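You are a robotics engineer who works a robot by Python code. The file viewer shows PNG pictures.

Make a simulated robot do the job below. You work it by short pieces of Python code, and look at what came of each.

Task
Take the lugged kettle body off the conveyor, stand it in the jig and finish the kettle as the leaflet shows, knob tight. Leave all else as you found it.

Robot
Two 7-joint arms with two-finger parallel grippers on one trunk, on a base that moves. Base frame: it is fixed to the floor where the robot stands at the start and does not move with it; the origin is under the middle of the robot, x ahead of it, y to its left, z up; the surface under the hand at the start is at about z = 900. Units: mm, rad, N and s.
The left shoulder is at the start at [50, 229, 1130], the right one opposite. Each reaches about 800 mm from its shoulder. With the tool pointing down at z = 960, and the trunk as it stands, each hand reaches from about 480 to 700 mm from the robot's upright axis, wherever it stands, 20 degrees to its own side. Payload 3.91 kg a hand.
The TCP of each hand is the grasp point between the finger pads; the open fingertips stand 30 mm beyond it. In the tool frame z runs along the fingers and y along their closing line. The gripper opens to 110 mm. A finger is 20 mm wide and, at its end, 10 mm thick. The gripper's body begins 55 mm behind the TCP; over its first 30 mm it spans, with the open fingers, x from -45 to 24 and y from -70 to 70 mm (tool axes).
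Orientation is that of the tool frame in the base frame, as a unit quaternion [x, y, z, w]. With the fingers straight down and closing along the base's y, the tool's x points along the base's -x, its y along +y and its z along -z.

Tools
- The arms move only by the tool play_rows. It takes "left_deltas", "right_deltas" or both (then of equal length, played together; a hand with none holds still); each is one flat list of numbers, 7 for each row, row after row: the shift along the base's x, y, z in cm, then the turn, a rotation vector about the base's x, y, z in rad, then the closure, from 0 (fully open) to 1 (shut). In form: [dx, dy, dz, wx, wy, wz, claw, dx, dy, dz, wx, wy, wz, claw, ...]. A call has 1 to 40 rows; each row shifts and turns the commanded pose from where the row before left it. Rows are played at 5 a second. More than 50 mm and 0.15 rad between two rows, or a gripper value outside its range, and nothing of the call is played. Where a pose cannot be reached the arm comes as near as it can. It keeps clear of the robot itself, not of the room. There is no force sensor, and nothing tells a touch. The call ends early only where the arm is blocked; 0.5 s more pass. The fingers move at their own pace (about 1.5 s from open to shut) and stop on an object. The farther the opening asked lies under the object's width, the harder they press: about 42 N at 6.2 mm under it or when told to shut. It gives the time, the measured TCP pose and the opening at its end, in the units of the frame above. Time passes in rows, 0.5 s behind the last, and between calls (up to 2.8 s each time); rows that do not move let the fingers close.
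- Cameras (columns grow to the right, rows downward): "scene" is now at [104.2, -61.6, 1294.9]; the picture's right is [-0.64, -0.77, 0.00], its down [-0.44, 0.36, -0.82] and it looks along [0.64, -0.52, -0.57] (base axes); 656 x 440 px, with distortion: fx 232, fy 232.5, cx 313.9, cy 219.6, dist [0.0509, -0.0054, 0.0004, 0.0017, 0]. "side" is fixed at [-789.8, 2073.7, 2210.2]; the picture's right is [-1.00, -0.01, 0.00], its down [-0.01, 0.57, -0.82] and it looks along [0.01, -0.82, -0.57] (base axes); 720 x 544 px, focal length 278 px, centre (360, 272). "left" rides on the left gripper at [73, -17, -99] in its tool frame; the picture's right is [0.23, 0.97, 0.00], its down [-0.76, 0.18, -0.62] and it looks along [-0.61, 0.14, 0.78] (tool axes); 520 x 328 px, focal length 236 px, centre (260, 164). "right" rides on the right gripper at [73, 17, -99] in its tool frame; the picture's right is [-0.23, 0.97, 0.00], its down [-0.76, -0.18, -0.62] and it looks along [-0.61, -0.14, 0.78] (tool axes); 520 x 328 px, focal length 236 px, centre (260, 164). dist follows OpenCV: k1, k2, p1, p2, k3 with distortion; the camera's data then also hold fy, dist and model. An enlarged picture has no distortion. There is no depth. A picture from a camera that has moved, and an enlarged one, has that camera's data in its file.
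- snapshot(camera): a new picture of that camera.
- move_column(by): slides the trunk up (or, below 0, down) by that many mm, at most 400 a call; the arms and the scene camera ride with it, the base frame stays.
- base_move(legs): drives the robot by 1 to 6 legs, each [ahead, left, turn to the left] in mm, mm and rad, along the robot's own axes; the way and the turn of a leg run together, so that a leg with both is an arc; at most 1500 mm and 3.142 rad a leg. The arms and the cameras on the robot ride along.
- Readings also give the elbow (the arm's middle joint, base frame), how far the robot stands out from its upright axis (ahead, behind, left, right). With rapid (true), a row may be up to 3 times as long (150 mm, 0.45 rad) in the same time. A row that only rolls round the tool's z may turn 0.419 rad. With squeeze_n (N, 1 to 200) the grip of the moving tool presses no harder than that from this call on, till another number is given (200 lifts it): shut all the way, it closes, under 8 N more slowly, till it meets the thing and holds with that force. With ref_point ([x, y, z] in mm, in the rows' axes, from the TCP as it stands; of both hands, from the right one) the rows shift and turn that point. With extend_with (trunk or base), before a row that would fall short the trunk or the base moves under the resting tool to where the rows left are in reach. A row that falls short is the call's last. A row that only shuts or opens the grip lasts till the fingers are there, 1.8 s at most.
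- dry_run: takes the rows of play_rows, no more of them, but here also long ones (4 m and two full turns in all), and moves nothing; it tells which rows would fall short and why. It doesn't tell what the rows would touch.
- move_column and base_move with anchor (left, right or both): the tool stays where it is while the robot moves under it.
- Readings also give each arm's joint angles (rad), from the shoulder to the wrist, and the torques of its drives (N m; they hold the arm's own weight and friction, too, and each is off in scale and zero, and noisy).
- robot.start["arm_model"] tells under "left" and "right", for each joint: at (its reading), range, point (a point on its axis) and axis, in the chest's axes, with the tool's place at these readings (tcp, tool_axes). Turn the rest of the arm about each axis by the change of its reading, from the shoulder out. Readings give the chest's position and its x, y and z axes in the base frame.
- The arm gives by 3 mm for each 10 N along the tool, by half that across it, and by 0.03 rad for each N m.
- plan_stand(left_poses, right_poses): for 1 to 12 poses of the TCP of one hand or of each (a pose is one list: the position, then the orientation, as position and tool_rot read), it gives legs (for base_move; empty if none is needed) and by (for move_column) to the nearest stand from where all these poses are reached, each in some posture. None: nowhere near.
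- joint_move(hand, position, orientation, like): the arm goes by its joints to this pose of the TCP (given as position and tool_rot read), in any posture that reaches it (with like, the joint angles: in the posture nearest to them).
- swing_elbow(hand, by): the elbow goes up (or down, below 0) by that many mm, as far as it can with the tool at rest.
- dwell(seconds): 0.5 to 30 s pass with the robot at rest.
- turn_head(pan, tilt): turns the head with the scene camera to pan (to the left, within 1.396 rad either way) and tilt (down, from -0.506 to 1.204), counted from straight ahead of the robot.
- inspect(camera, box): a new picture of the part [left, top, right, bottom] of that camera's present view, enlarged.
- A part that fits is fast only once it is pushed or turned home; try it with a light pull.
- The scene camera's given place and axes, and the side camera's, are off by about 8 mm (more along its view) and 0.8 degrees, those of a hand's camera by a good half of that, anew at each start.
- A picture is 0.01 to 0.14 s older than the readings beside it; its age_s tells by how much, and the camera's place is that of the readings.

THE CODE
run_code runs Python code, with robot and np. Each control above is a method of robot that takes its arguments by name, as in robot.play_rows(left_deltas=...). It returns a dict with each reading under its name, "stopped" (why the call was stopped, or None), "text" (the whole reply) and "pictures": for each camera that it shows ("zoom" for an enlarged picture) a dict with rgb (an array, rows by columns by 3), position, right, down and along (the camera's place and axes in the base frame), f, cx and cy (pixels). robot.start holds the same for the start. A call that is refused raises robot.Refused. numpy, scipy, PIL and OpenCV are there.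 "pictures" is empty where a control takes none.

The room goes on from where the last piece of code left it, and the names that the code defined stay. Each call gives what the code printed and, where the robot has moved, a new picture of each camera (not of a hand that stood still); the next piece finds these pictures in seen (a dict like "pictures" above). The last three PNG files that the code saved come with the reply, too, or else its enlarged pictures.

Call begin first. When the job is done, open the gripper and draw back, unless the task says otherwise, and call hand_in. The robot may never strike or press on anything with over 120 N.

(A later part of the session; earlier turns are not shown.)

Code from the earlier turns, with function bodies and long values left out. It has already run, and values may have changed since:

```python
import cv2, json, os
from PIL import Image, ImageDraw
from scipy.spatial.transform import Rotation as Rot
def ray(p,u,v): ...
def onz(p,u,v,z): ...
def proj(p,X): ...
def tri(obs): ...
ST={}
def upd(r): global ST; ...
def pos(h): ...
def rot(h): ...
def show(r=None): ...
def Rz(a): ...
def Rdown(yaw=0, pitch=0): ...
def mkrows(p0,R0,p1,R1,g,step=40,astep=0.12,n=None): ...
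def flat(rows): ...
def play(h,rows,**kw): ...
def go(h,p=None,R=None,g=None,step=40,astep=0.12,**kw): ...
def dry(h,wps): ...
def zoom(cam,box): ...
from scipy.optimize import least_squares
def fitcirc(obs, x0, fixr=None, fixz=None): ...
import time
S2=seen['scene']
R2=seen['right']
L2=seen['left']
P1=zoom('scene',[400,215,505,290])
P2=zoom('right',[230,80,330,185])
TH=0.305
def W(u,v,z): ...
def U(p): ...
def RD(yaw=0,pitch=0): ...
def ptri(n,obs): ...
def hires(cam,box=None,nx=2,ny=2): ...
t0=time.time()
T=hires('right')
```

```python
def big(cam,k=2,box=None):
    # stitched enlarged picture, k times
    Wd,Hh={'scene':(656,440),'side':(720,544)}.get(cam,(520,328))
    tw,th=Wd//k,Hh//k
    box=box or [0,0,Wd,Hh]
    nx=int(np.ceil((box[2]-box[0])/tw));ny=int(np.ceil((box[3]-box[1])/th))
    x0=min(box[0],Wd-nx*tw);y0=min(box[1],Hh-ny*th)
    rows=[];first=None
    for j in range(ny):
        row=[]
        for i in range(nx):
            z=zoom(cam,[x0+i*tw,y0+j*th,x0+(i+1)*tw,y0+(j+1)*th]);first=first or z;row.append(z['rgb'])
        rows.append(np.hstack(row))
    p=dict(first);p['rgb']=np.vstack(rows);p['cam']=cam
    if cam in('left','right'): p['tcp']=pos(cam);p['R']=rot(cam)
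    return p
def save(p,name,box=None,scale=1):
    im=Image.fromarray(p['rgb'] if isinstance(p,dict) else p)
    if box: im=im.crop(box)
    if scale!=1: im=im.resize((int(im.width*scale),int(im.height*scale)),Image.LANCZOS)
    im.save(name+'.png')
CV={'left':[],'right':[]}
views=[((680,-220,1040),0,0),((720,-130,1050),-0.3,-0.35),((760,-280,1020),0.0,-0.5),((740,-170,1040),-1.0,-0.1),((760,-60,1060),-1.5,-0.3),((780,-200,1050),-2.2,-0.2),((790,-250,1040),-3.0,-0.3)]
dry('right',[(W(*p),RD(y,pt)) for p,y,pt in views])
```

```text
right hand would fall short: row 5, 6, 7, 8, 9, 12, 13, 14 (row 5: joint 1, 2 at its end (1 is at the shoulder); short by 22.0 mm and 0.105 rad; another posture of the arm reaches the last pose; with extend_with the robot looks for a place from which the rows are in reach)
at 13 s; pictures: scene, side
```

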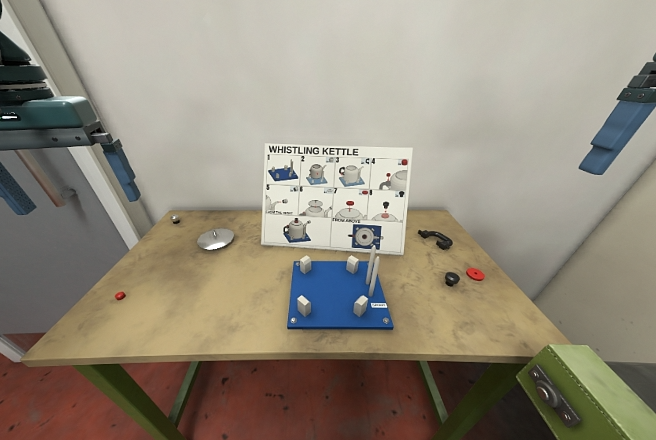

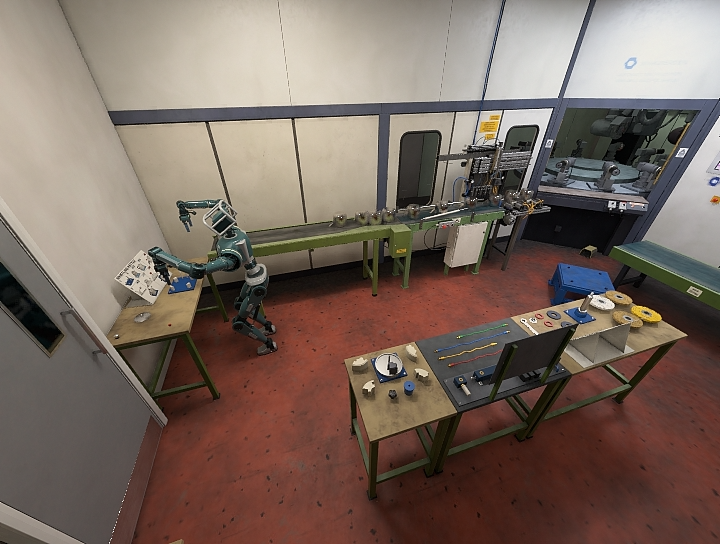

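```python
AM=robot.start['arm_model']
def _rod(a,t):
    K=np.array([[0,-a[2],a[1]],[a[2],0,-a[0]],[-a[1],a[0],0]]);return np.eye(3)+np.sin(t)*K+(1-np.cos(t))*K@K
for h in AM:
    AM[h]['_ax']=[np.array(a)/np.linalg.norm(a) for a in AM[h]['axis']];AM[h]['_pt']=np.array(AM[h]['point'])
def fk(h,q,chest=None):
    m=AM[h];R=np.eye(3);t=np.zeros(3);pts=[];axs=[]
    for i in range(7):
        pts.append(R@m['_pt'][i]+t);axs.append(R@m['_ax'][i])
        Ri=_rod(m['_ax'][i],q[i]-m['at'][i]);ti=m['_pt'][i]-Ri@m['_pt'][i]
        t=R@ti+t;R=R@Ri
    p=R@np.array(m['tcp'])+t;Rt=R@np.array(m['tool_axes']).T
    cp,cR=chest if chest is not None else (np.array(ST['chest position']),np.array(ST['chest axes']).T)
    return cR@p+cp,cR@Rt,np.array(pts)@cR.T+cp,np.array(axs)@cR.T
def ik(h,p,R,q0,chest=None,margin=0.03,it=60):
    rg=np.array(AM[h]['range']);q=np.clip(np.array(q0,float),rg[:,0]+margin,rg[:,1]-margin);Rm=R.as_matrix()
    for k in range(it):
        pp,RR,pts,axs=fk(h,q,chest)
        e=np.r_[(np.array(p)-pp)/300,Rot.from_matrix(Rm@RR.T).as_rotvec()]
        if np.linalg.norm(e)<5e-4: return q,True
        J=np.vstack([np.cross(axs,pp-pts).T/300,axs.T])
        free=np.ones(7)
        for _ in range(2):
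            Jf=J*free
            dq=Jf.T@np.linalg.solve(Jf@Jf.T+1e-3*np.eye(6),e)
            bad=((q+dq<rg[:,0]+margin)|(q+dq>rg[:,1]-margin))&(free>0)
            if not bad.any(): break
            free[bad]=0
        s=np.abs(dq).max()
        if s>0.4: dq*=0.4/s
        q=np.clip(q+dq,rg[:,0]+margin,rg[:,1]-margin)
    return q,False
def chest_at(u,v,yaw=0,z=1130): return (W(u,v,z),Rz(TH+yaw).as_matrix())
def iks(h,p,R,n=30,chest=None,top=5,pr=True):
    rg=np.array(AM[h]['range']);rs=np.random.RandomState(0);out=[]
    for i in range(n):
        q,ok=ik(h,p,R,rg[:,0]+(rg[:,1]-rg[:,0])*(0.1+0.8*rs.rand(7)),chest)
        if ok: out.append((float(np.minimum(q-rg[:,0],rg[:,1]-q).min()),q,U(fk(h,q,chest)[2][3])))
    out.sort(key=lambda x:-x[0])
    if pr:
        print(h,len(out),'solutions')
        for m,q,e in out[:top]: print('  margin %.2f'%m,q,'elbow',e.round())
    return out
for h in('left','right'):
    p,R,_,_=fk(h,ST[h+'_joint angles']);print(p-pos(h),(Rot.from_matrix(R)*rot(h).inv()).as_rotvec())
iks('right',W(720,-200,1040),RD(0),top=12);
iks('right',W(720,-200,1040),RD(np.pi,-0.5),top=8);
```

```text
[ 0.474 -0.372 -1.543] [ 0.001 -0.    -0.   ]
[0.654 0.38  0.958] [-0.    -0.    -0.003]
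right 8 solutions
  margin 0.51 [ 2.1    0.736 -2.008  1.603 -1.188  1.5   -2.377] elbow [ 491. -394. 1244.]
  margin 0.37 [ 1.912  0.779 -1.735  1.603  1.814 -1.641  0.811] elbow [ 500. -403. 1204.]
  margin 0.26 [ 1.765  0.785 -1.527  1.603 -1.426  1.747 -2.31 ] elbow [ 507. -404. 1175.]
  margin 0.26 [ 1.764  0.785 -1.525  1.603 -1.427  1.748 -2.31 ] elbow [ 507. -404. 1174.]
  margin 0.17 [ 2.343  0.596 -2.396  1.603 -0.937  1.287 -2.497] elbow [ 477. -362. 1302.]
  margin 0.09 [-0.885  2.48   0.89   1.603  2.099 -1.369  0.701] elbow [ 482. -378. 1280.]
  margin 0.06 [-0.848  2.505  0.83   1.603  2.14  -1.336  0.68 ] elbow [ 480. -372. 1289.]
  margin 0.03 [-0.811  2.534  0.767  1.603  2.187 -1.3    0.655] elbow [ 478. -365. 1299.]
right 7 solutions
  margin 0.50 [ 2.082  0.956 -1.924  2.016 -1.718  1.257  1.081] elbow [ 450. -442. 1218.]
  margin 0.50 [ 2.02   0.967 -1.849  2.016  1.403 -1.295 -2.067] elbow [ 453. -444. 1207.]
  margin 0.50 [ 1.762  0.985 -1.538  2.017  1.319 -1.442 -2.099] elbow [ 462. -447. 1165.]
  margin 0.48 [ 1.612  0.975 -1.357  2.016 -1.872  1.525  1.019] elbow [ 468. -445. 1141.]
  margin 0.16 [-0.625  2.403  0.648  2.017 -1.503  0.89   1.097] elbow [ 430. -399. 1312.]
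  margin 0.11 [-1.039  2.19   1.191  2.017  1.431 -1.244 -2.059] elbow [ 450. -441. 1222.]
  margin 0.06 [-0.54   2.504  0.513  2.016 -1.415  0.767  1.078] elbow [ 424. -376. 1339.]
at 13 s; pictures: none, as the robot has not moved
```

```python
def jpath(h,q1,n=8):
    q0=np.array(ST[h+'_joint angles'])
    for s in np.linspace(0,1,n+1):
        p,R,pts,_=fk(h,q0+(np.array(q1)-q0)*s);print('  tcp',U(p).round(),'z',U(R[:,2]).round(2),'elbow',U(pts[3]).round(),'wrist',U(pts[5]).round())
def jmove(h,p,R,like):
    r=upd(robot.joint_move(hand=h,position=[float(x) for x in p],orientation=[float(x) for x in R.as_quat()],like=[float(x) for x in like]))
    if r['stopped']: print('STOPPED',r['stopped'])
    return r
def show(r=None):
    r=r or ST
    b=r['robot x, y, heading']
    print('t',r['t'],'stopped',r['stopped'],'base room',U([b[0],b[1],0])[:2],round(b[2]-TH,3),'chest z',r['chest position'][2])
    for h in('left','right'):
        M=Rot.from_quat(r[h+'_tool_rot']).as_matrix()
        print(h,U(r[h+'_position']).round(1),'w',r[h+'_width'],'x',U(M[:,0]),'z',U(M[:,2]),'\n    q',r[h+'_joint angles'],'tq',r[h+'_joint torques'],'elb',U(r[h+'_elbow']).round())
q,ok=ik('right',W(680,-280,1150),RD(-0.3),[2.1,0.8,-1.9,1.6,-1.2,1.6,-2.2]);print(q,ok)
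jpath('right',q)
jmove('right',W(680,-280,1150),RD(-0.3),q);show()
```

```text
[ 2.275  0.92  -1.886  1.564 -1.156  1.83  -2.213] True
  tcp [ 628. -353. 1199.] z [ 0. -0. -1.] elbow [ 346. -432. 1322.] wrist [ 628. -353. 1389.]
  tcp [ 587. -431. 1191.] z [ 0.07  0.11 -0.99] elbow [ 287. -466. 1288.] wrist [ 573. -451. 1379.]
  tcp [ 562. -471. 1154.] z [ 0.12  0.25 -0.96] elbow [ 257. -490. 1235.] wrist [ 539. -519. 1336.]
  tcp [ 564. -473. 1108.] z [ 0.13  0.4  -0.91] elbow [ 260. -505. 1179.] wrist [ 540. -548. 1280.]
  tcp [ 590. -442. 1075.] z [ 0.09  0.5  -0.86] elbow [ 292. -509. 1139.] wrist [ 574. -536. 1239.]
  tcp [ 625. -391. 1065.] z [ 0.01  0.52 -0.86] elbow [ 341. -503. 1125.] wrist [ 623. -489. 1228.]
  tcp [ 655. -338. 1078.] z [-0.05  0.44 -0.9 ] elbow [ 391. -488. 1143.] wrist [ 665. -421. 1249.]
  tcp [ 673. -297. 1108.] z [-0.06  0.26 -0.97] elbow [ 427. -465. 1190.] wrist [ 684. -345. 1291.]
  tcp [ 680. -280. 1150.] z [ 0. -0. -1.] elbow [ 436. -435. 1255.] wrist [ 680. -280. 1340.]
t 19.2 stopped None base room [230.129  29.663] -0.002 chest z 1129.0
left [ 658.5  358.6 1140.6] w 109.9 x [-0.958 -0.288  0.003] z [-0.002 -0.004 -1.   ] 
    q [2.232, 1.033, -1.806, 1.662, -1.201, 1.873, -2.203] tq [10.49, -3.68, 6.15, 0.09, 0.16, 0.02, 0.06] elb [ 420.  517. 1234.]
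right [ 680.4 -280.  1149.5] w 110.0 x [-0.956  0.293 -0.002] z [ 0.002 -0.001 -1.   ] 
    q [2.241, 0.925, -1.841, 1.562, -1.175, 1.845, -2.206] tq [10.1, -4.96, 6.42, -2.14, -0.01, 0.07, 0.06] elb [ 436. -435. 1251.]
at 19 s; pictures: scene, right, side
```

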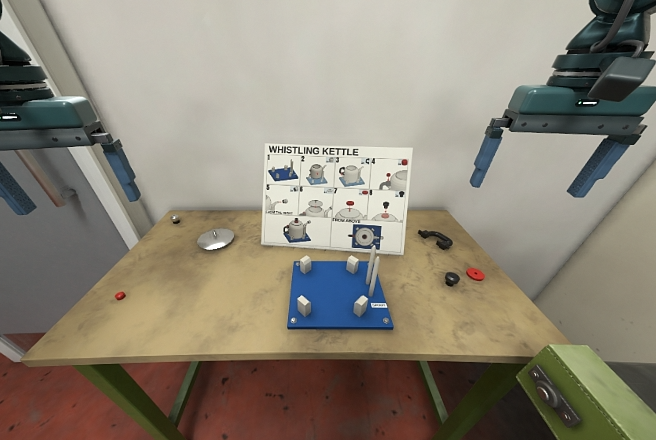

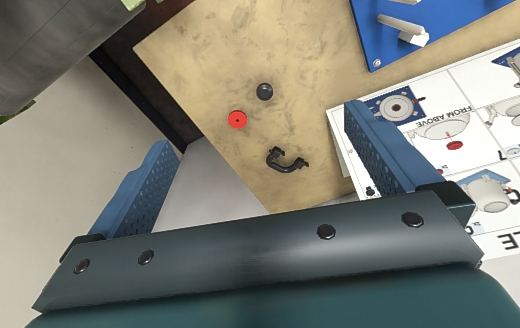

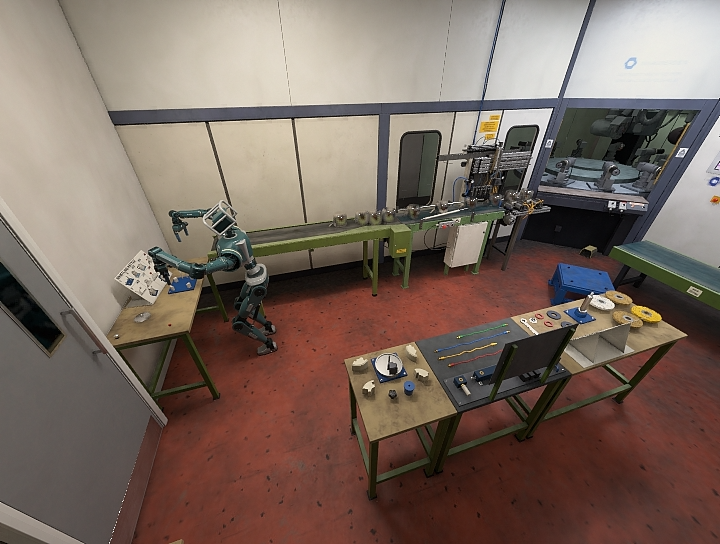

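```python
views=[((680,-260,1040),0.2,0),((700,-120,1050),0.1,-0.3),((740,-300,1030),-0.1,-0.35),((740,-170,1040),-1.0,-0.1),((760,-60,1060),-1.6,-0.3),((790,-200,1050),-2.2,-0.2),((790,-270,1040),-3.1,-0.4),((780,-300,1040),-4.0,-0.3)]
r=dry('right',[(W(*p),RD(y,pt)) for p,y,pt in views])
if 'every row' in r['text']:
    for p,y,pt in views:
        go('right',W(*p),RD(y,pt));upd(robot.dwell(seconds=0.6))
        CV['right'].append(big('right',3,[0,0,519,218]))
        print(U(pos('right'))-p,(rot('right')*RD(y,pt).inv()).as_rotvec(),ST['chest position'][2])
    save(np.vstack([np.hstack([CV['right'][i]['rgb'],CV['right'][i+1]['rgb']]) for i in range(0,8,2)]),'cv',scale=0.4)
show()
```

```text
every row is in reach
[-0.92  -1.282 -0.2  ] [-0.001 -0.002 -0.004] 1131.6
[-0.096  1.452  1.1  ] [-0.     0.003  0.002] 1130.2
[ 0.992 -0.064  0.6  ] [ 0.001  0.003 -0.004] 1129.8
[1.53  0.186 0.6  ] [-0.005 -0.003  0.005] 1130.2
[-1.533  0.596 -1.6  ] [0.001 0.001 0.001] 1129.6
[ 0.858 -1.279 -1.2  ] [ 0.004 -0.002 -0.004] 1128.3
[-0.568  0.92   1.4  ] [-0.003 -0.001  0.002] 1128.9
[-0.534  0.929 -0.6  ] [0.002 0.001 0.   ] 1129.0
t 37.4 stopped None base room [230.129  29.663] -0.002 chest z 1129.0
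left [ 658.4  358.7 1140.6] w 109.9 x [-0.958 -0.288  0.003] z [-0.002 -0.004 -1.   ] 
    q [2.231, 1.035, -1.808, 1.663, -1.201, 1.871, -2.203] tq [10.78, -4.39, 6.13, 0.13, 0.15, 0.0, 0.06] elb [ 420.  514. 1234.]
right [ 779.5 -299.1 1039.4] w 110.0 x [ 0.625 -0.723  0.294] z [ 0.193 -0.222 -0.956] 
    q [2.154, 0.761, -2.173, 1.482, -1.443, 1.407, 1.466] tq [12.1, -3.52, 6.22, -2.37, -0.3, -0.04, 0.0] elb [ 480. -401. 1252.]
at 37 s; pictures: scene, right, side, cv.png
```

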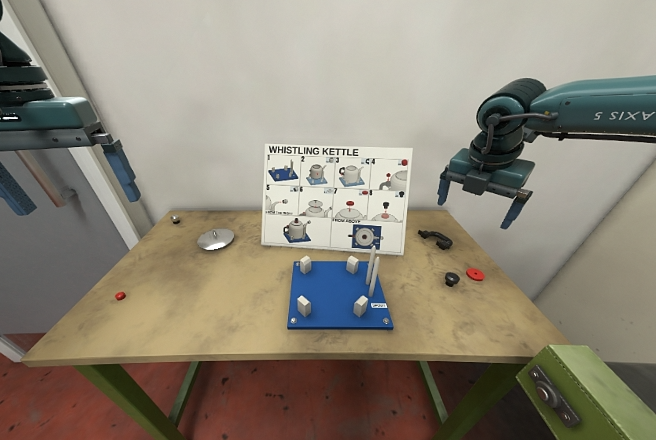

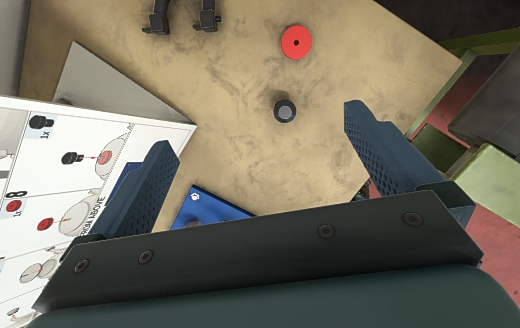

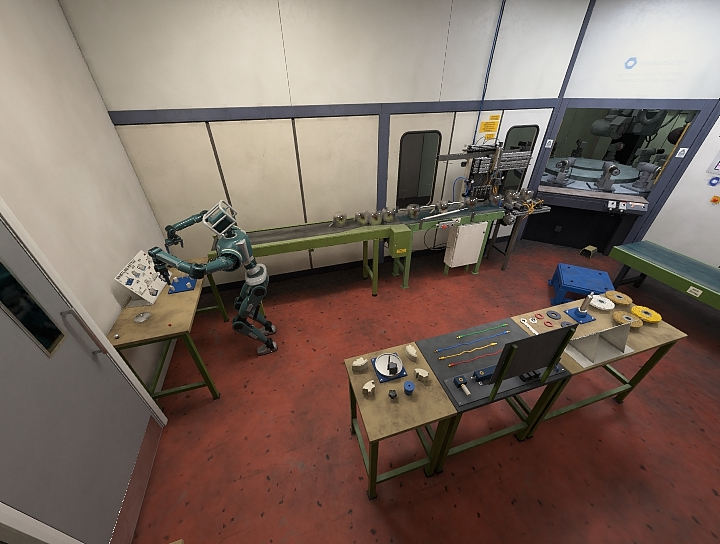

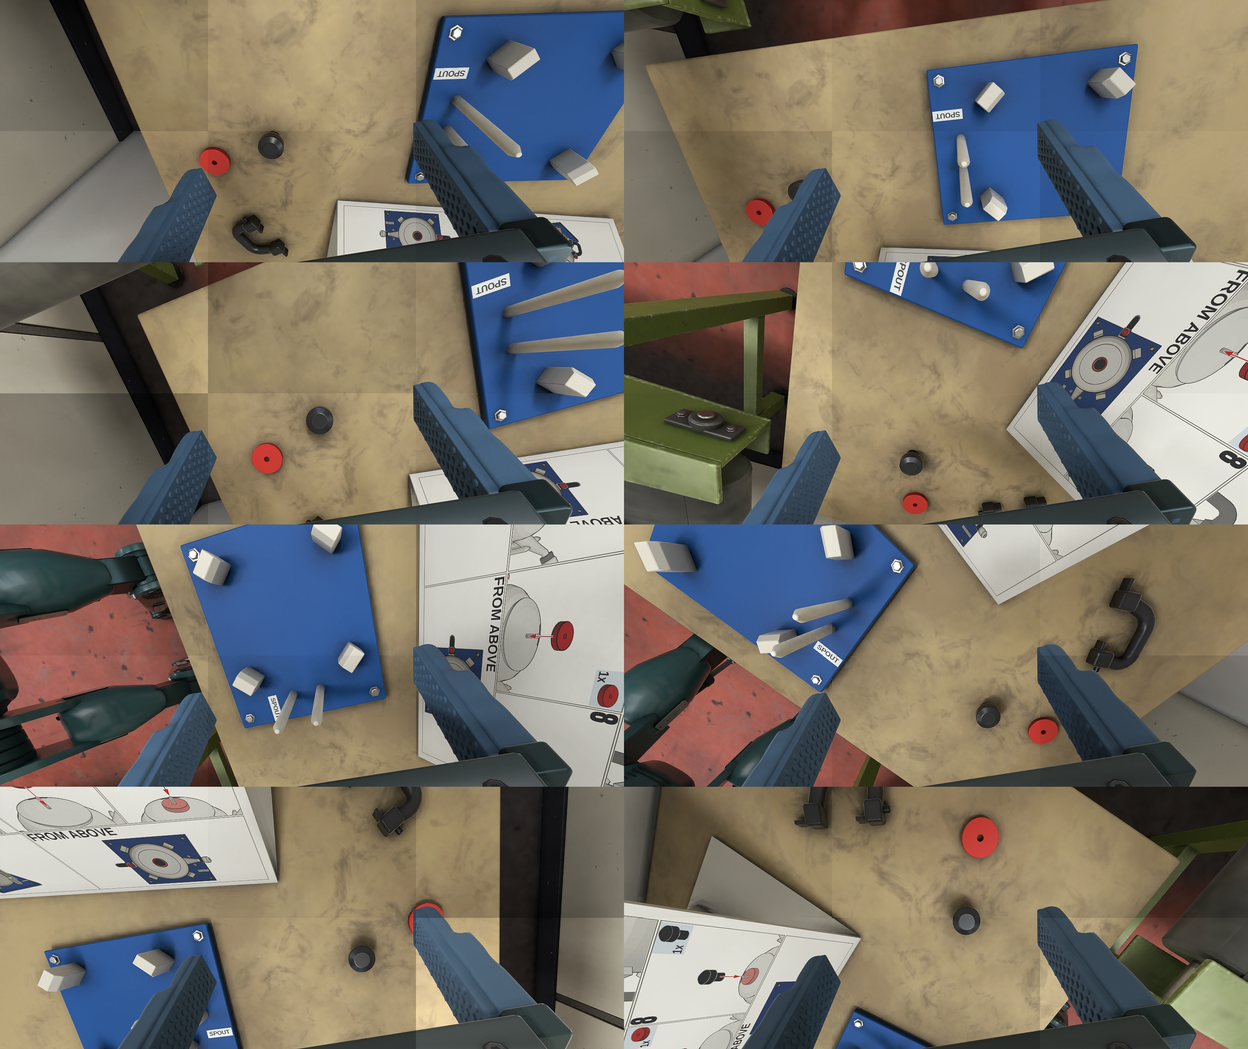

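```python
go('right',W(700,-300,1080),RD(-3.1,0));
views=[((690,380,1040),0.0,0),((700,150,1050),-0.1,-0.3),((770,350,1020),0.1,-0.25),((740,250,1040),1.0,-0.1),((760,100,1060),1.6,-0.3),((790,300,1050),2.2,-0.2),((790,200,1040),3.1,-0.4),((780,300,1040),4.0,-0.2)]
r=dry('left',[(W(*p),RD(y,pt)) for p,y,pt in views])
if 'every row' in r['text']:
    for p,y,pt in views:
        go('left',W(*p),RD(y,pt));upd(robot.dwell(seconds=0.6))
        CV['left'].append(big('left',3,[0,0,519,218]))
        print(U(pos('left'))-p,(rot('left')*RD(y,pt).inv()).as_rotvec(),ST['chest position'][2])
    save(np.vstack([np.hstack([CV['left'][i]['rgb'],CV['left'][i+1]['rgb']]) for i in range(0,8,2)]),'cv',scale=0.4)
show()
```

```text
every row is in reach
[1.134 0.415 0.2  ] [ 0.001 -0.006  0.   ] 1129.8
[-2.905 -2.736 -0.3  ] [-0.     0.005 -0.002] 1129.8
[ 0.669  0.657 -3.2  ] [ 0.001 -0.002  0.001] 1130.0
[-0.325  0.544  1.2  ] [-0.001  0.002 -0.001] 1128.6
[-0.816  1.717  2.2  ] [0.003 0.    0.006] 1127.9
[ 1.748 -1.269 -1.5  ] [ 0.    -0.003 -0.005] 1130.1
[-0.759 -0.811 -1.7  ] [ 0.003 -0.004 -0.003] 1129.5
[1.648 1.281 1.9  ] [-0.004 -0.004  0.002] 1129.2
t 58.0 stopped None base room [230.129  29.663] -0.002 chest z 1129.2
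left [ 781.6  301.3 1041.9] w 109.9 x [0.639 0.744 0.196] z [ 0.132  0.145 -0.98 ] 
    q [2.143, 0.642, -2.166, 1.424, -1.286, 1.414, 1.501] tq [14.5, -2.53, 5.73, -0.64, -0.08, -0.04, 0.09] elb [ 502.  429. 1261.]
right [ 700.6 -299.8 1081.8] w 110.0 x [ 0.999  0.036 -0.   ] z [-0.    -0.002 -1.   ] 
    q [2.25, 0.942, -2.072, 1.581, -1.192, 1.639, 0.513] tq [10.44, -4.94, 6.54, -2.16, -0.03, -0.02, 0.01] elb [ 437. -441. 1243.]
at 58 s; pictures: scene, right, left, side, cv.png
```

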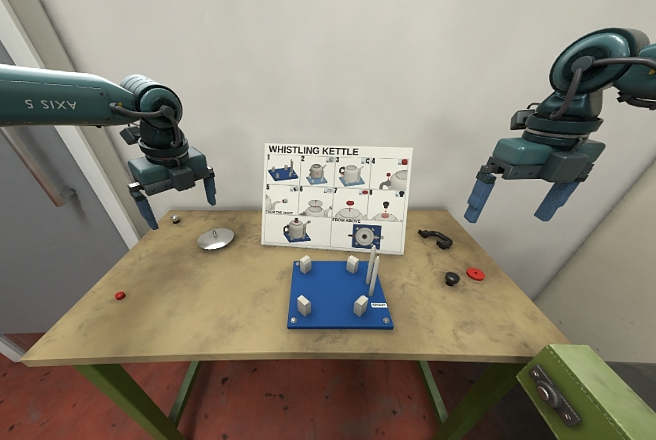

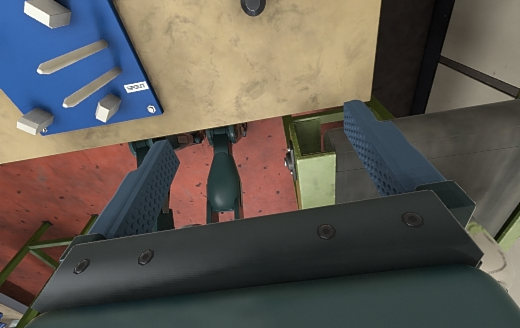

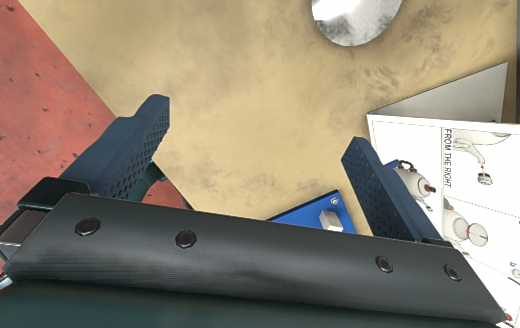

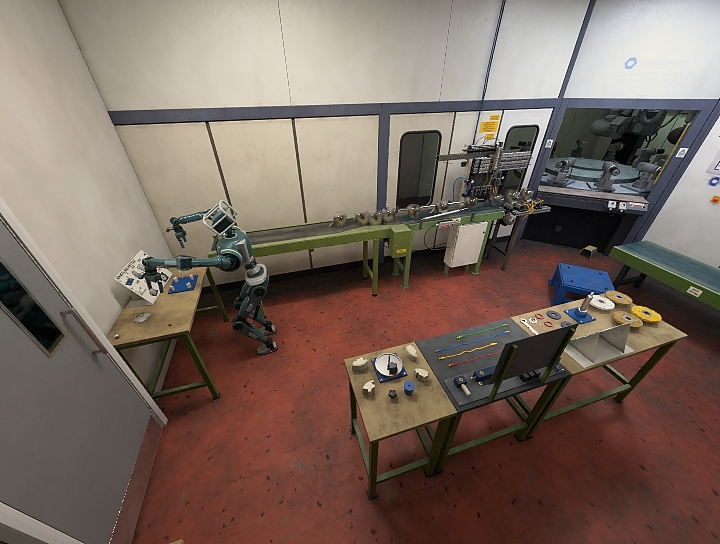

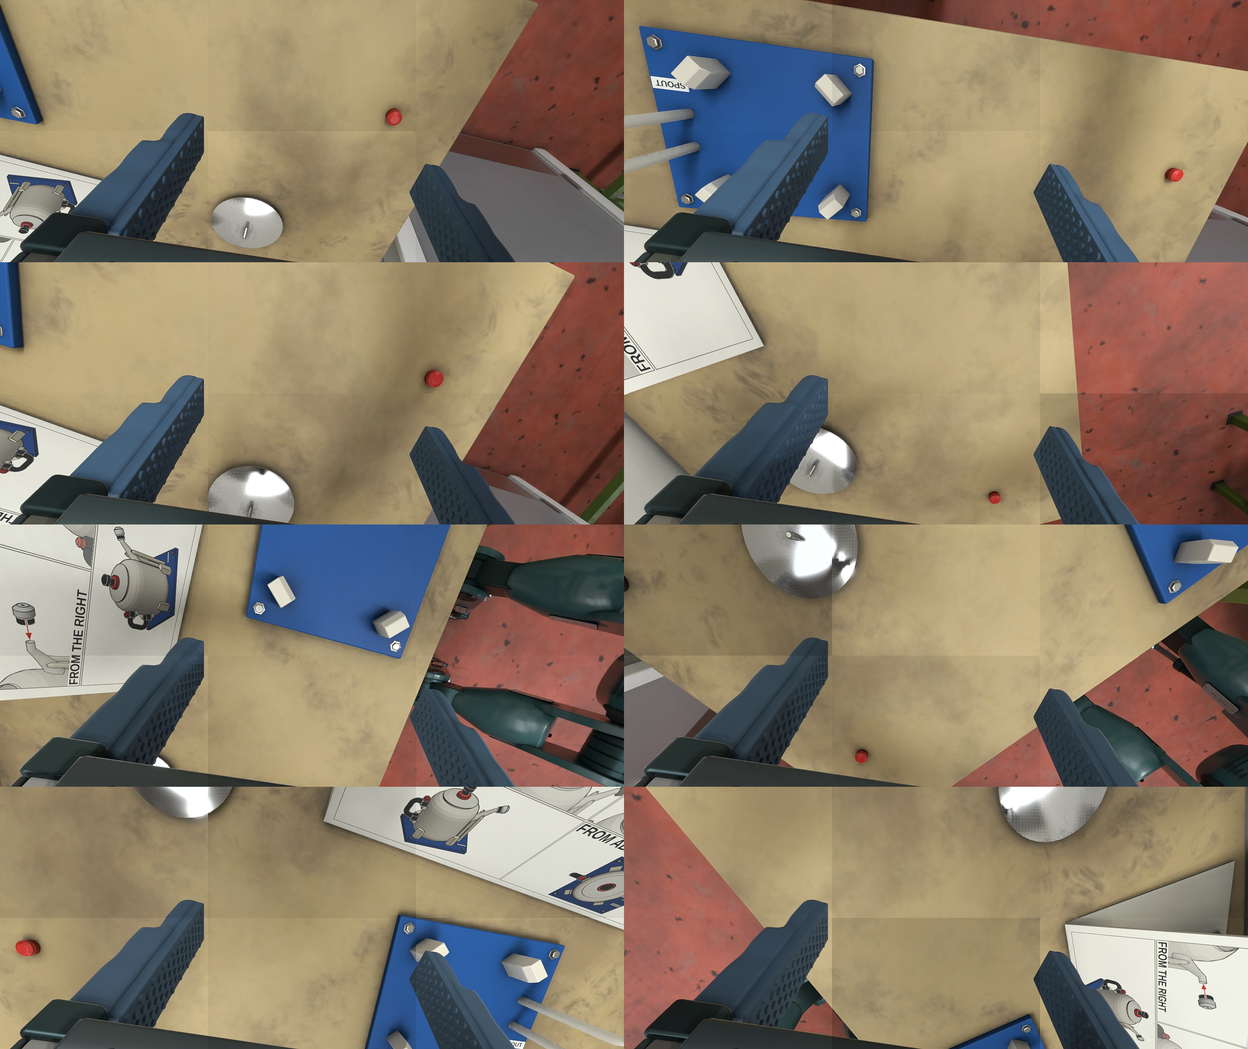

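```python
def ortho(p,z,u0,u1,v0,v1,res):
    # rows: u from u1 down to u0 ; cols: v from v1 down to v0 (as seen from above, robot at the bottom)
    uu=np.arange(u1,u0,-res);vv=np.arange(v1,v0,-res)
    UU,VV=np.meshgrid(uu,vv,indexing='ij')
    X=Rz(TH).apply(np.stack([UU.ravel(),VV.ravel(),np.full(UU.size,z)],1))
    q=proj(p,X).reshape(UU.shape+(2,)).astype(np.float32)-0.5
    dep=((X-p['position'])@p['along']).reshape(UU.shape)
    q[dep<10]=-100
    return cv2.remap(p['rgb'],q[...,0],q[...,1],cv2.INTER_CUBIC,borderValue=0)
allv=CV['left']+CV['right']
res_=0.6;ZB=820
OR=[];MK=[]
for p in allv:
    o=ortho(p,ZB,595,1100,-490,585,res_)
    hsv=cv2.cvtColor(cv2.GaussianBlur(o,(0,0),1),cv2.COLOR_RGB2HSV)
    m=(hsv[...,0]>14)&(hsv[...,0]<27)&(hsv[...,1]>60)&(hsv[...,2]>60)
    g=np.log(cv2.cvtColor(o,cv2.COLOR_RGB2GRAY).astype(np.float32)+5)
    hp=cv2.GaussianBlur(g,(0,0),1.2)-cv2.GaussianBlur(g,(0,0),7)
    OR.append(hp);MK.append(cv2.erode(m.astype(np.uint8),np.ones((15,15),np.uint8)))
def matches(i,j,hw=28,sr=36):
    out=[];A,B=OR[i],OR[j]
    mi=cv2.erode(MK[i],np.ones((2*hw+1,)*2,np.uint8));mj=cv2.erode(MK[j],np.ones((2*hw+1,)*2,np.uint8))
    for y in range(hw+sr,A.shape[0]-hw-sr,36):
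        for x in range(hw+sr,A.shape[1]-hw-sr,36):
            if not(mi[y,x] and mj[y,x]): continue
            c=cv2.matchTemplate(B[y-hw-sr:y+hw+sr+1,x-hw-sr:x+hw+sr+1],A[y-hw:y+hw+1,x-hw:x+hw+1],cv2.TM_CCOEFF_NORMED)
            yy,xx=np.unravel_index(c.argmax(),c.shape)
            if c[yy,xx]<0.75 or min(yy,xx)==0 or max(yy,xx)==2*sr: continue
            dy=(c[yy-1,xx]-c[yy+1,xx])/(2*(c[yy-1,xx]-2*c[yy,xx]+c[yy+1,xx]));dx=(c[yy,xx-1]-c[yy,xx+1])/(2*(c[yy,xx-1]-2*c[yy,xx]+c[yy,xx+1]))
            a=W(1100-y*res_,585-x*res_,ZB);b=W(1100-(y+yy-sr+dy)*res_,585-(x+xx-sr+dx)*res_,ZB)
            out.append((i,j,*proj(allv[i],a)[0],*proj(allv[j],b)[0],*(b-a)[:2]))
    return out
MT=np.array([m for i in range(16) for j in range(i+1,16) for m in matches(i,j)])
print(MT.shape,[int(((MT[:,0]==i)|(MT[:,1]==i)).sum()) for i in range(16)],np.abs(MT[:,6:]).mean(0))
def camR(p): return np.stack([p['right'],p['down'],p['along']],1)
def solve(wp=1/0.3,wr=1/0.002,free=True):
    I=MT[:,0].astype(int);J=MT[:,1].astype(int)
    def cr(idx,uv): 
        f=np.array([allv[k]['f'] for k in idx]);cx=np.array([allv[k]['cx'] for k in idx]);cy=np.array([allv[k]['cy'] for k in idx])
        return np.stack([(uv[:,0]-cx)/f,(uv[:,1]-cy)/f,np.ones(len(f))],1)
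    di=cr(I,MT[:,2:4]);dj=cr(J,MT[:,4:6])
    R0=np.array([camR(p) for p in allv]);P0=np.array([p['position'] for p in allv]);TC=np.array([p['tcp'] for p in allv])
    def f(x):
        Rs=[];Ps=[]
        for k in range(16):
            he=x[0:6] if k<8 else x[6:12];e=x[13+6*k:19+6*k] if free else np.zeros(6)
            R=R0[k]@Rot.from_rotvec(he[3:]/1000).as_matrix();P=P0[k]+R0[k]@he[:3]
            E=Rot.from_rotvec(e[3:]/1000).as_matrix()
            Rs.append(E@R);Ps.append(E@(P-TC[k])+TC[k]+e[:3])
        Rs=np.array(Rs);Ps=np.array(Ps)
        def hit(idx,d):
            w=np.einsum('nij,nj->ni',Rs[idx],d);o=Ps[idx];return (o+w*((x[12]-o[:,2])/w[:,2])[:,None])[:,:2]
        r=((hit(I,di)-hit(J,dj))/0.4).ravel()
        if free: r=np.r_[r,(x[13:].reshape(-1,6)*np.r_[[wp]*3,[wr/1000]*3]).ravel()]
        return r
    x0=np.zeros(13+(96 if free else 0));x0[12]=ZB
    s=least_squares(f,x0,loss='soft_l1')
    r=s.fun[:2*len(MT)]*0.4
    print('left',s.x[:6],'right',s.x[6:12],'z',s.x[12],'median res',np.median(np.abs(r)))
    cov=np.linalg.inv(s.jac.T@s.jac);print('sd',np.sqrt(np.diag(cov))[:13])
    if free: print(s.x[13:].reshape(-1,6))
    return s.x
x1=solve(free=False);x2=solve()
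```

```text
(2546, 8) [328, 330, 294, 321, 224, 318, 321, 296, 407, 421, 249, 400, 130, 343, 347, 363] [4.176 4.661]
left [-2.757  0.248  0.576 -2.105  4.943  1.841] right [-0.283 -1.532 -5.052  6.364 13.436  3.581] z 822.2787100666151 median res 0.852228961615225
sd [0.12  0.156 0.103 0.429 0.294 0.164 0.107 0.181 0.093 0.501 0.286 0.163 0.087]
left [-2.409 -2.056  2.329 -5.351  3.594  1.35 ] right [ 1.787 -2.164 -2.655  7.599  8.797  3.337] z 819.8550765410246 median res 0.0855975278338974
sd [0.313 0.586 0.991 0.862 0.923 0.985 0.355 0.511 1.067 1.015 0.953 0.995 1.112]
[[ 0.05  -0.001 -1.807 -0.595 -1.631 -0.776]
 [-0.405  0.025  0.203  0.902 -0.078 -0.882]
 [ 0.675 -1.391  0.778 -2.462 -0.492 -0.676]
 [-0.387 -0.038 -0.156  0.425  0.394  1.432]
 [-0.    -0.28   0.133 -0.495  0.903  2.286]
 [-0.537  1.157  1.391 -1.328  0.319  0.822]
 [ 0.064  0.945 -0.47   1.29   0.649 -1.077]
 [ 0.753 -0.963 -0.132  0.963 -0.809 -0.332]
 [ 0.121 -0.83  -0.146 -2.19   1.547  0.086]
 [ 0.176  1.401 -0.398  1.465 -0.724 -0.57 ]
 [-0.031  0.104  0.403  0.34  -0.01   0.25 ]
 [-0.537  0.756 -0.013  2.062  0.99   1.111]
 [ 0.114  0.127  0.232 -2.912 -1.39   1.046]
 [-0.653 -0.743 -0.224  0.677  0.093 -0.02 ]
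 [ 0.105 -0.606  0.455 -0.145  2.51  -0.351]
 [ 0.207  0.554 -0.201  0.681 -1.436 -1.961]]
at 58 s; pictures: none, as the robot has not moved
```

```python
x3=solve(wp=1/0.7,wr=1/0.0015)
HE={'left':x3[0:6].copy(),'right':x3[6:12].copy()}
def fix(p,h=None,e=None):
    h=h or p['cam'];q=dict(p);he=HE[h];R0=camR(p)
    R=R0@Rot.from_rotvec(he[3:]/1000).as_matrix();P=np.array(p['position'])+R0@he[:3]
    if e is not None:
        E=Rot.from_rotvec(e[3:]/1000).as_matrix();R=E@R;P=E@(P-p['tcp'])+p['tcp']+e[:3]
    q['position']=P;q['right'],q['down'],q['along']=R[:,0],R[:,1],R[:,2];q['cam']=h
    return q
FV=[fix(p,e=x3[13+6*k:19+6*k]) for k,p in enumerate(allv)]
ZB=x3[12]
def gridimg(o,u1,v1,res,step=20):
    im=Image.fromarray(o);d=ImageDraw.Draw(im)
    for u in range(int(np.floor(u1/step))*step,int(u1-o.shape[0]*res),-step):
        y=(u1-u)/res;d.line([(0,y),(8,y)],fill=(255,255,0));d.text((10,y-5),str(u),fill=(255,255,0))
    for v in range(int(np.floor(v1/step))*step,int(v1-o.shape[1]*res),-step):
        x=(v1-v)/res;d.line([(x,0),(x,8)],fill=(255,255,0));d.text((x-10,10),str(v),fill=(255,255,0))
    return np.array(im)
save(FV[9],'a',box=(700,80,1400,600),scale=1.5);save(FV[12],'b',box=(400,0,1050,560),scale=1.5);save(FV[1],'c',box=(0,40,700,600),scale=1.5)
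```

```text
left [-2.495 -1.943  2.151 -5.399  3.493  1.259] right [ 1.802 -1.881 -3.011  7.797  8.872  3.177] z 820.3459705498061 median res 0.08428913164643603
sd [0.432 0.936 1.741 0.714 0.84  1.077 0.438 0.846 1.796 0.83  0.826 1.096 1.945]
[[ 0.185 -0.15  -1.843 -0.512 -1.589 -0.689]
 [-0.462  0.092  0.23   0.846 -0.197 -0.898]
 [ 0.687 -1.578  0.777 -2.318 -0.24  -0.576]
 [-0.49  -0.145 -0.21   0.419  0.362  1.457]
 [-0.179 -0.519  0.132 -0.16   0.676  2.207]
 [-0.692  0.901  1.379 -1.711 -0.063  0.901]
 [ 0.2    0.798 -0.472  0.885  0.772 -0.968]
 [ 0.96  -1.256 -0.137  1.081 -0.633 -0.342]
 [ 0.213 -0.725 -0.195 -2.038  1.389  0.129]
 [ 0.18   1.493 -0.484  1.181 -0.717 -0.648]
 [-0.105  0.285  0.408 -0.073 -0.091  0.256]
 [-0.624  0.909 -0.136  1.566  0.55   1.155]
 [ 0.281  0.084  0.398 -2.113 -0.509  0.839]
 [-0.779 -0.581 -0.26   0.614 -0.212  0.034]
 [ 0.094 -0.378  0.475 -0.152  2.117 -0.35 ]
 [ 0.459  0.825 -0.254  0.287 -0.688 -1.794]]
at 58 s; pictures: a.png, b.png, c.png
```

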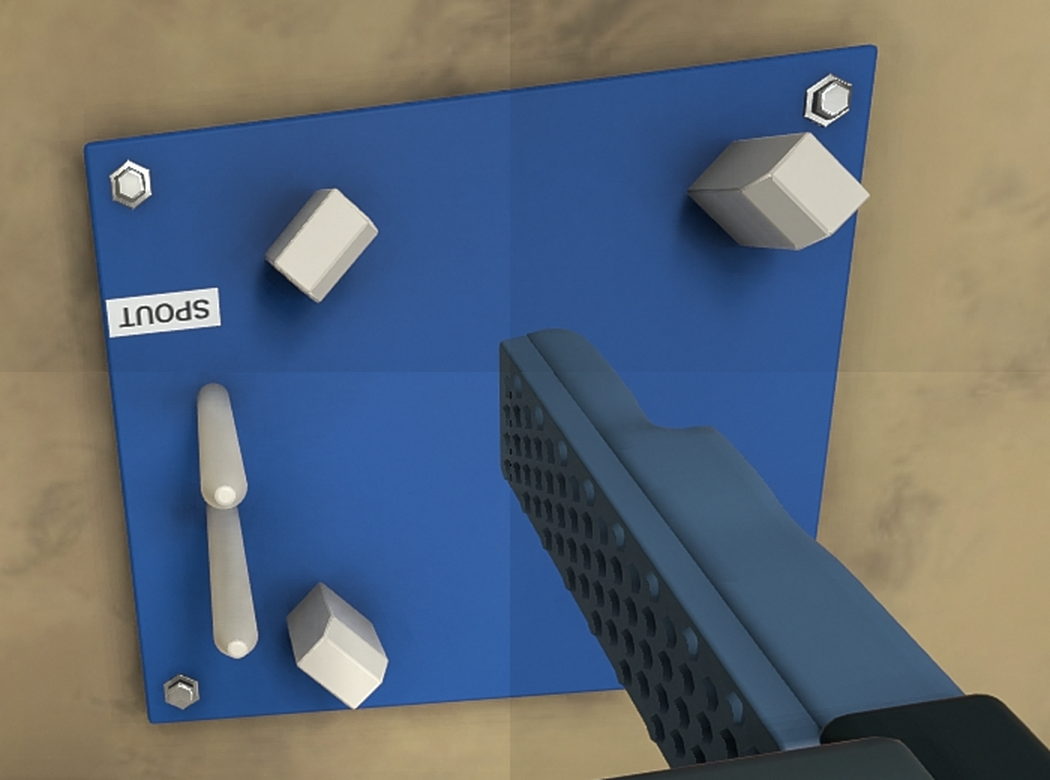

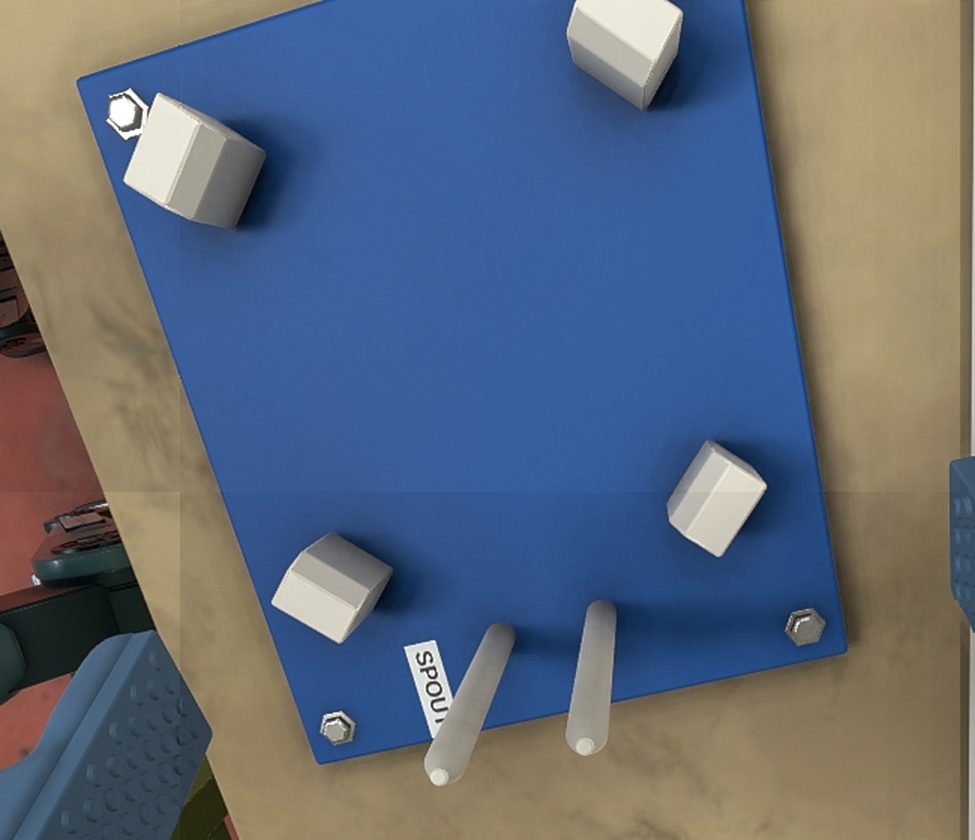

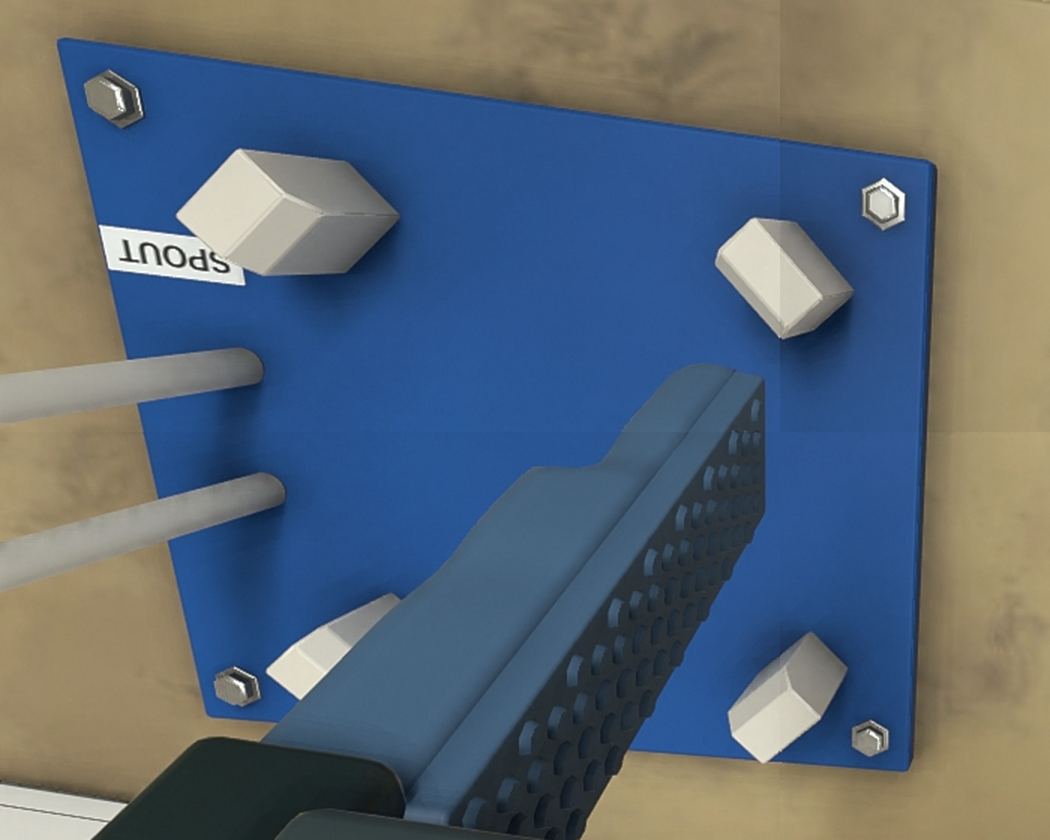

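```python
A=lambda x,y:(FV[9],700+x/1.5,80+y/1.5)
B=lambda x,y:(FV[12],400+x/1.5,y/1.5)
C=lambda x,y:(FV[1],x/1.5,40+y/1.5)
ptri('post near',[A(225,495),B(439,777)]);ptri('post far',[A(237,648),B(585,746)])
ptri('plate NR',[A(85,146),B(318,764),C(58,40)]);ptri('plate NL',[A(877,47),B(78,80),C(931,164)]);ptri('plate FR',[A(150,723),B(847,652),C(207,716)])
ptri('bolt NR',[A(130,185),B(336,729),C(105,96)]);ptri('bolt NL',[A(834,97),B(122,111),C(881,203)]);ptri('bolt FR',[A(181,693),B(806,628),C(231,687)])
print('FL bolt',U(onz(*C(869,740),838)))
ptri('NL top outer1',[A(807,132),B(160,93),C(752,218)]);ptri('NL top outer2',[A(869,195),B(124,181),C(819,291)])
ptri('NL top inner1',[A(772,174),B(206,124)]);ptri('NL top inner2',[A(830,236),B(168,207)])
ptri('NL ch1',[A(735,193),B(227,146)]);ptri('NL ch2',[A(797,250),B(192,222)])
ptri('NL base1',[A(689,193),B(266,153)]);ptri('NL base2',[A(740,245),B(233,229)])
ptri('NR top outer1',[A(325,189),B(272,596),C(241,149)]);ptri('NR top outer2',[A(267,257),B(341,643),C(176,216)])
ptri('NR base1',[B(336,533),C(399,216)]);ptri('NR base2',[B(393,569),C(345,272)])
for n,o in dict(FRb1=A(321,582),FRb2=B(712,439),FLb1=C(810,631),FLb2=B(644,110)).items(): print(n,U(onz(*o,832)))
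```

```text
post near room [ 712.454 -101.534  951.538] [0.3, 0.3]
post far room [ 747.372 -101.749  951.112] [0.3, 0.3]
plate NR room [ 635.798 -132.251  831.252] [0.1, 0.2, 0.2]
plate NL room [637.4    85.811 830.895] [0.1, 0.2, 0.2]
plate FR room [ 823.619 -133.477  831.611] [0.1, 0.3, 0.2]
bolt NR room [ 647.839 -120.085  835.745] [0.2, 0.7, 0.7]
bolt NL room [648.852  73.527 836.061] [0.2, 0.4, 0.2]
bolt FR room [ 811.231 -121.272  835.443] [0.1, 0.6, 0.5]
FL bolt [811.369  72.767 838.   ]
NL top outer1 room [661.635  55.915 866.451] [6.3, 15.1, 9.6]
NL top outer2 room [668.121  57.742 881.1  ] [4.8, 12.8, 9.5]
NL top inner1 room [666.575  68.117 818.767] [0.8, 0.8]
NL top inner2 room [679.176  34.722 910.598] [1.4, 1.4]
NL ch1 room [670.193  60.938 814.76 ] [2.0, 2.0]
NL ch2 room [681.717  31.14  905.061] [1.1, 1.1]
NL base1 room [670.22   64.44  774.566] [1.9, 1.9]
NL base2 room [681.639  31.773 876.816] [1.1, 1.1]
NR top outer1 room [655.612 -66.874 868.593] [1.5, 2.3, 0.9]
NR top outer2 room [671.479 -84.005 869.484] [1.0, 0.9, 0.8]
NR base1 room [668.111 -55.821 830.535] [0.6, 0.6]
NR base2 room [683.871 -71.039 832.646] [0.2, 0.2]
FRb1 [776.61  -71.406 832.   ]
FRb2 [793.887 -55.265 832.   ]
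FLb1 [777.308  52.661 832.   ]
FLb2 [793.098  37.24  832.   ]
at 58 s; pictures: none, as the robot has not moved
```

```python
JC=np.array([730.5,-9.2]);JYAW=-0.007
def grab(h,k=4,box=None):
    return fix(big(h,k,box)) 
def zh(h,box):
    p=zoom(h,box);p['cam']=h;p['tcp']=pos(h);p['R']=rot(h);return fix(p)
def look(h,X,half=60):
    # enlarged corrected picture round the world point X (half: half height in mm)
    s=robot.snapshot(camera=h)['pictures'][h]
    Wd,Hh={'scene':(656,440),'side':(720,544)}.get(h,(520,328))
    s2=fix(s,h) if h in HE and h!='scene' else s
    c=proj(s2,X)[0];d=(np.array(X)-s['position'])@s['along'];hh=max(half*s['f']/d,Hh/12);hw=hh*Wd/Hh
    hh=min(hh,Hh/2);hw=min(hw,Wd/2)
    c=np.clip(c,[hw,hh],[Wd-hw,Hh-hh])
    b=[c[0]-hw,c[1]-hh,c[0]+hw,c[1]+hh]
    return zh(h,b) if h in('left','right') else zoom(h,b)
go('left',W(650,350,1080),RD(3.1,0))
views=[((600,-450,1130),-3.1,0),((540,-530,1100),-3.14,0.0)]
r=dry('right',[(W(*p),RD(y,pt)) for p,y,pt in views])
for p,y,pt in views:
    q,ok=ik('right',W(*p),RD(y,pt),ST['right_joint angles']);print(q,ok,U(fk('right',q)[2][3]))
    go('right',W(*p),RD(y,pt))
upd(robot.dwell(seconds=0.6));show()
KV=[grab('right',4,[130,0,390,246])];save(KV[0],'a')
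```

```text
right hand would fall short: row 4 (row 4: joint 1, 6 at its end (1 is at the shoulder); short by 53.0 mm and 0.035 rad; another posture of the arm reaches the last pose; with extend_with the robot looks for a place from which the rows are in reach)
[ 2.863  1.282 -2.508  1.614 -1.263  1.888  0.18 ] True [ 319.682 -493.534 1220.606]
[ 2.848  1.497 -2.437  1.506 -1.518  1.977 -0.02 ] False [ 301.78  -507.774 1159.039]
t 62.8 stopped None base room [230.129  29.663] -0.002 chest z 1129.5
left [ 649.   349.1 1079.2] w 109.9 x [ 0.999 -0.036  0.   ] z [ 0.     0.002 -1.   ] 
    q [2.334, 1.068, -2.082, 1.817, -1.197, 1.66, 0.637] tq [10.29, -4.8, 6.19, -0.2, 0.11, -0.01, 0.08] elb [ 404.  521. 1237.]
right [ 571.5 -490.9 1114.2] w 110.0 x [ 1.     0.022 -0.002] z [-0.002  0.    -1.   ] 
    q [2.965, 1.452, -2.517, 1.621, -1.417, 2.011, 0.106] tq [5.08, -13.19, 6.43, -0.79, -0.02, -0.02, 0.03] elb [ 303. -507. 1176.]
at 63 s; pictures: scene, right, left, side, a.png
```

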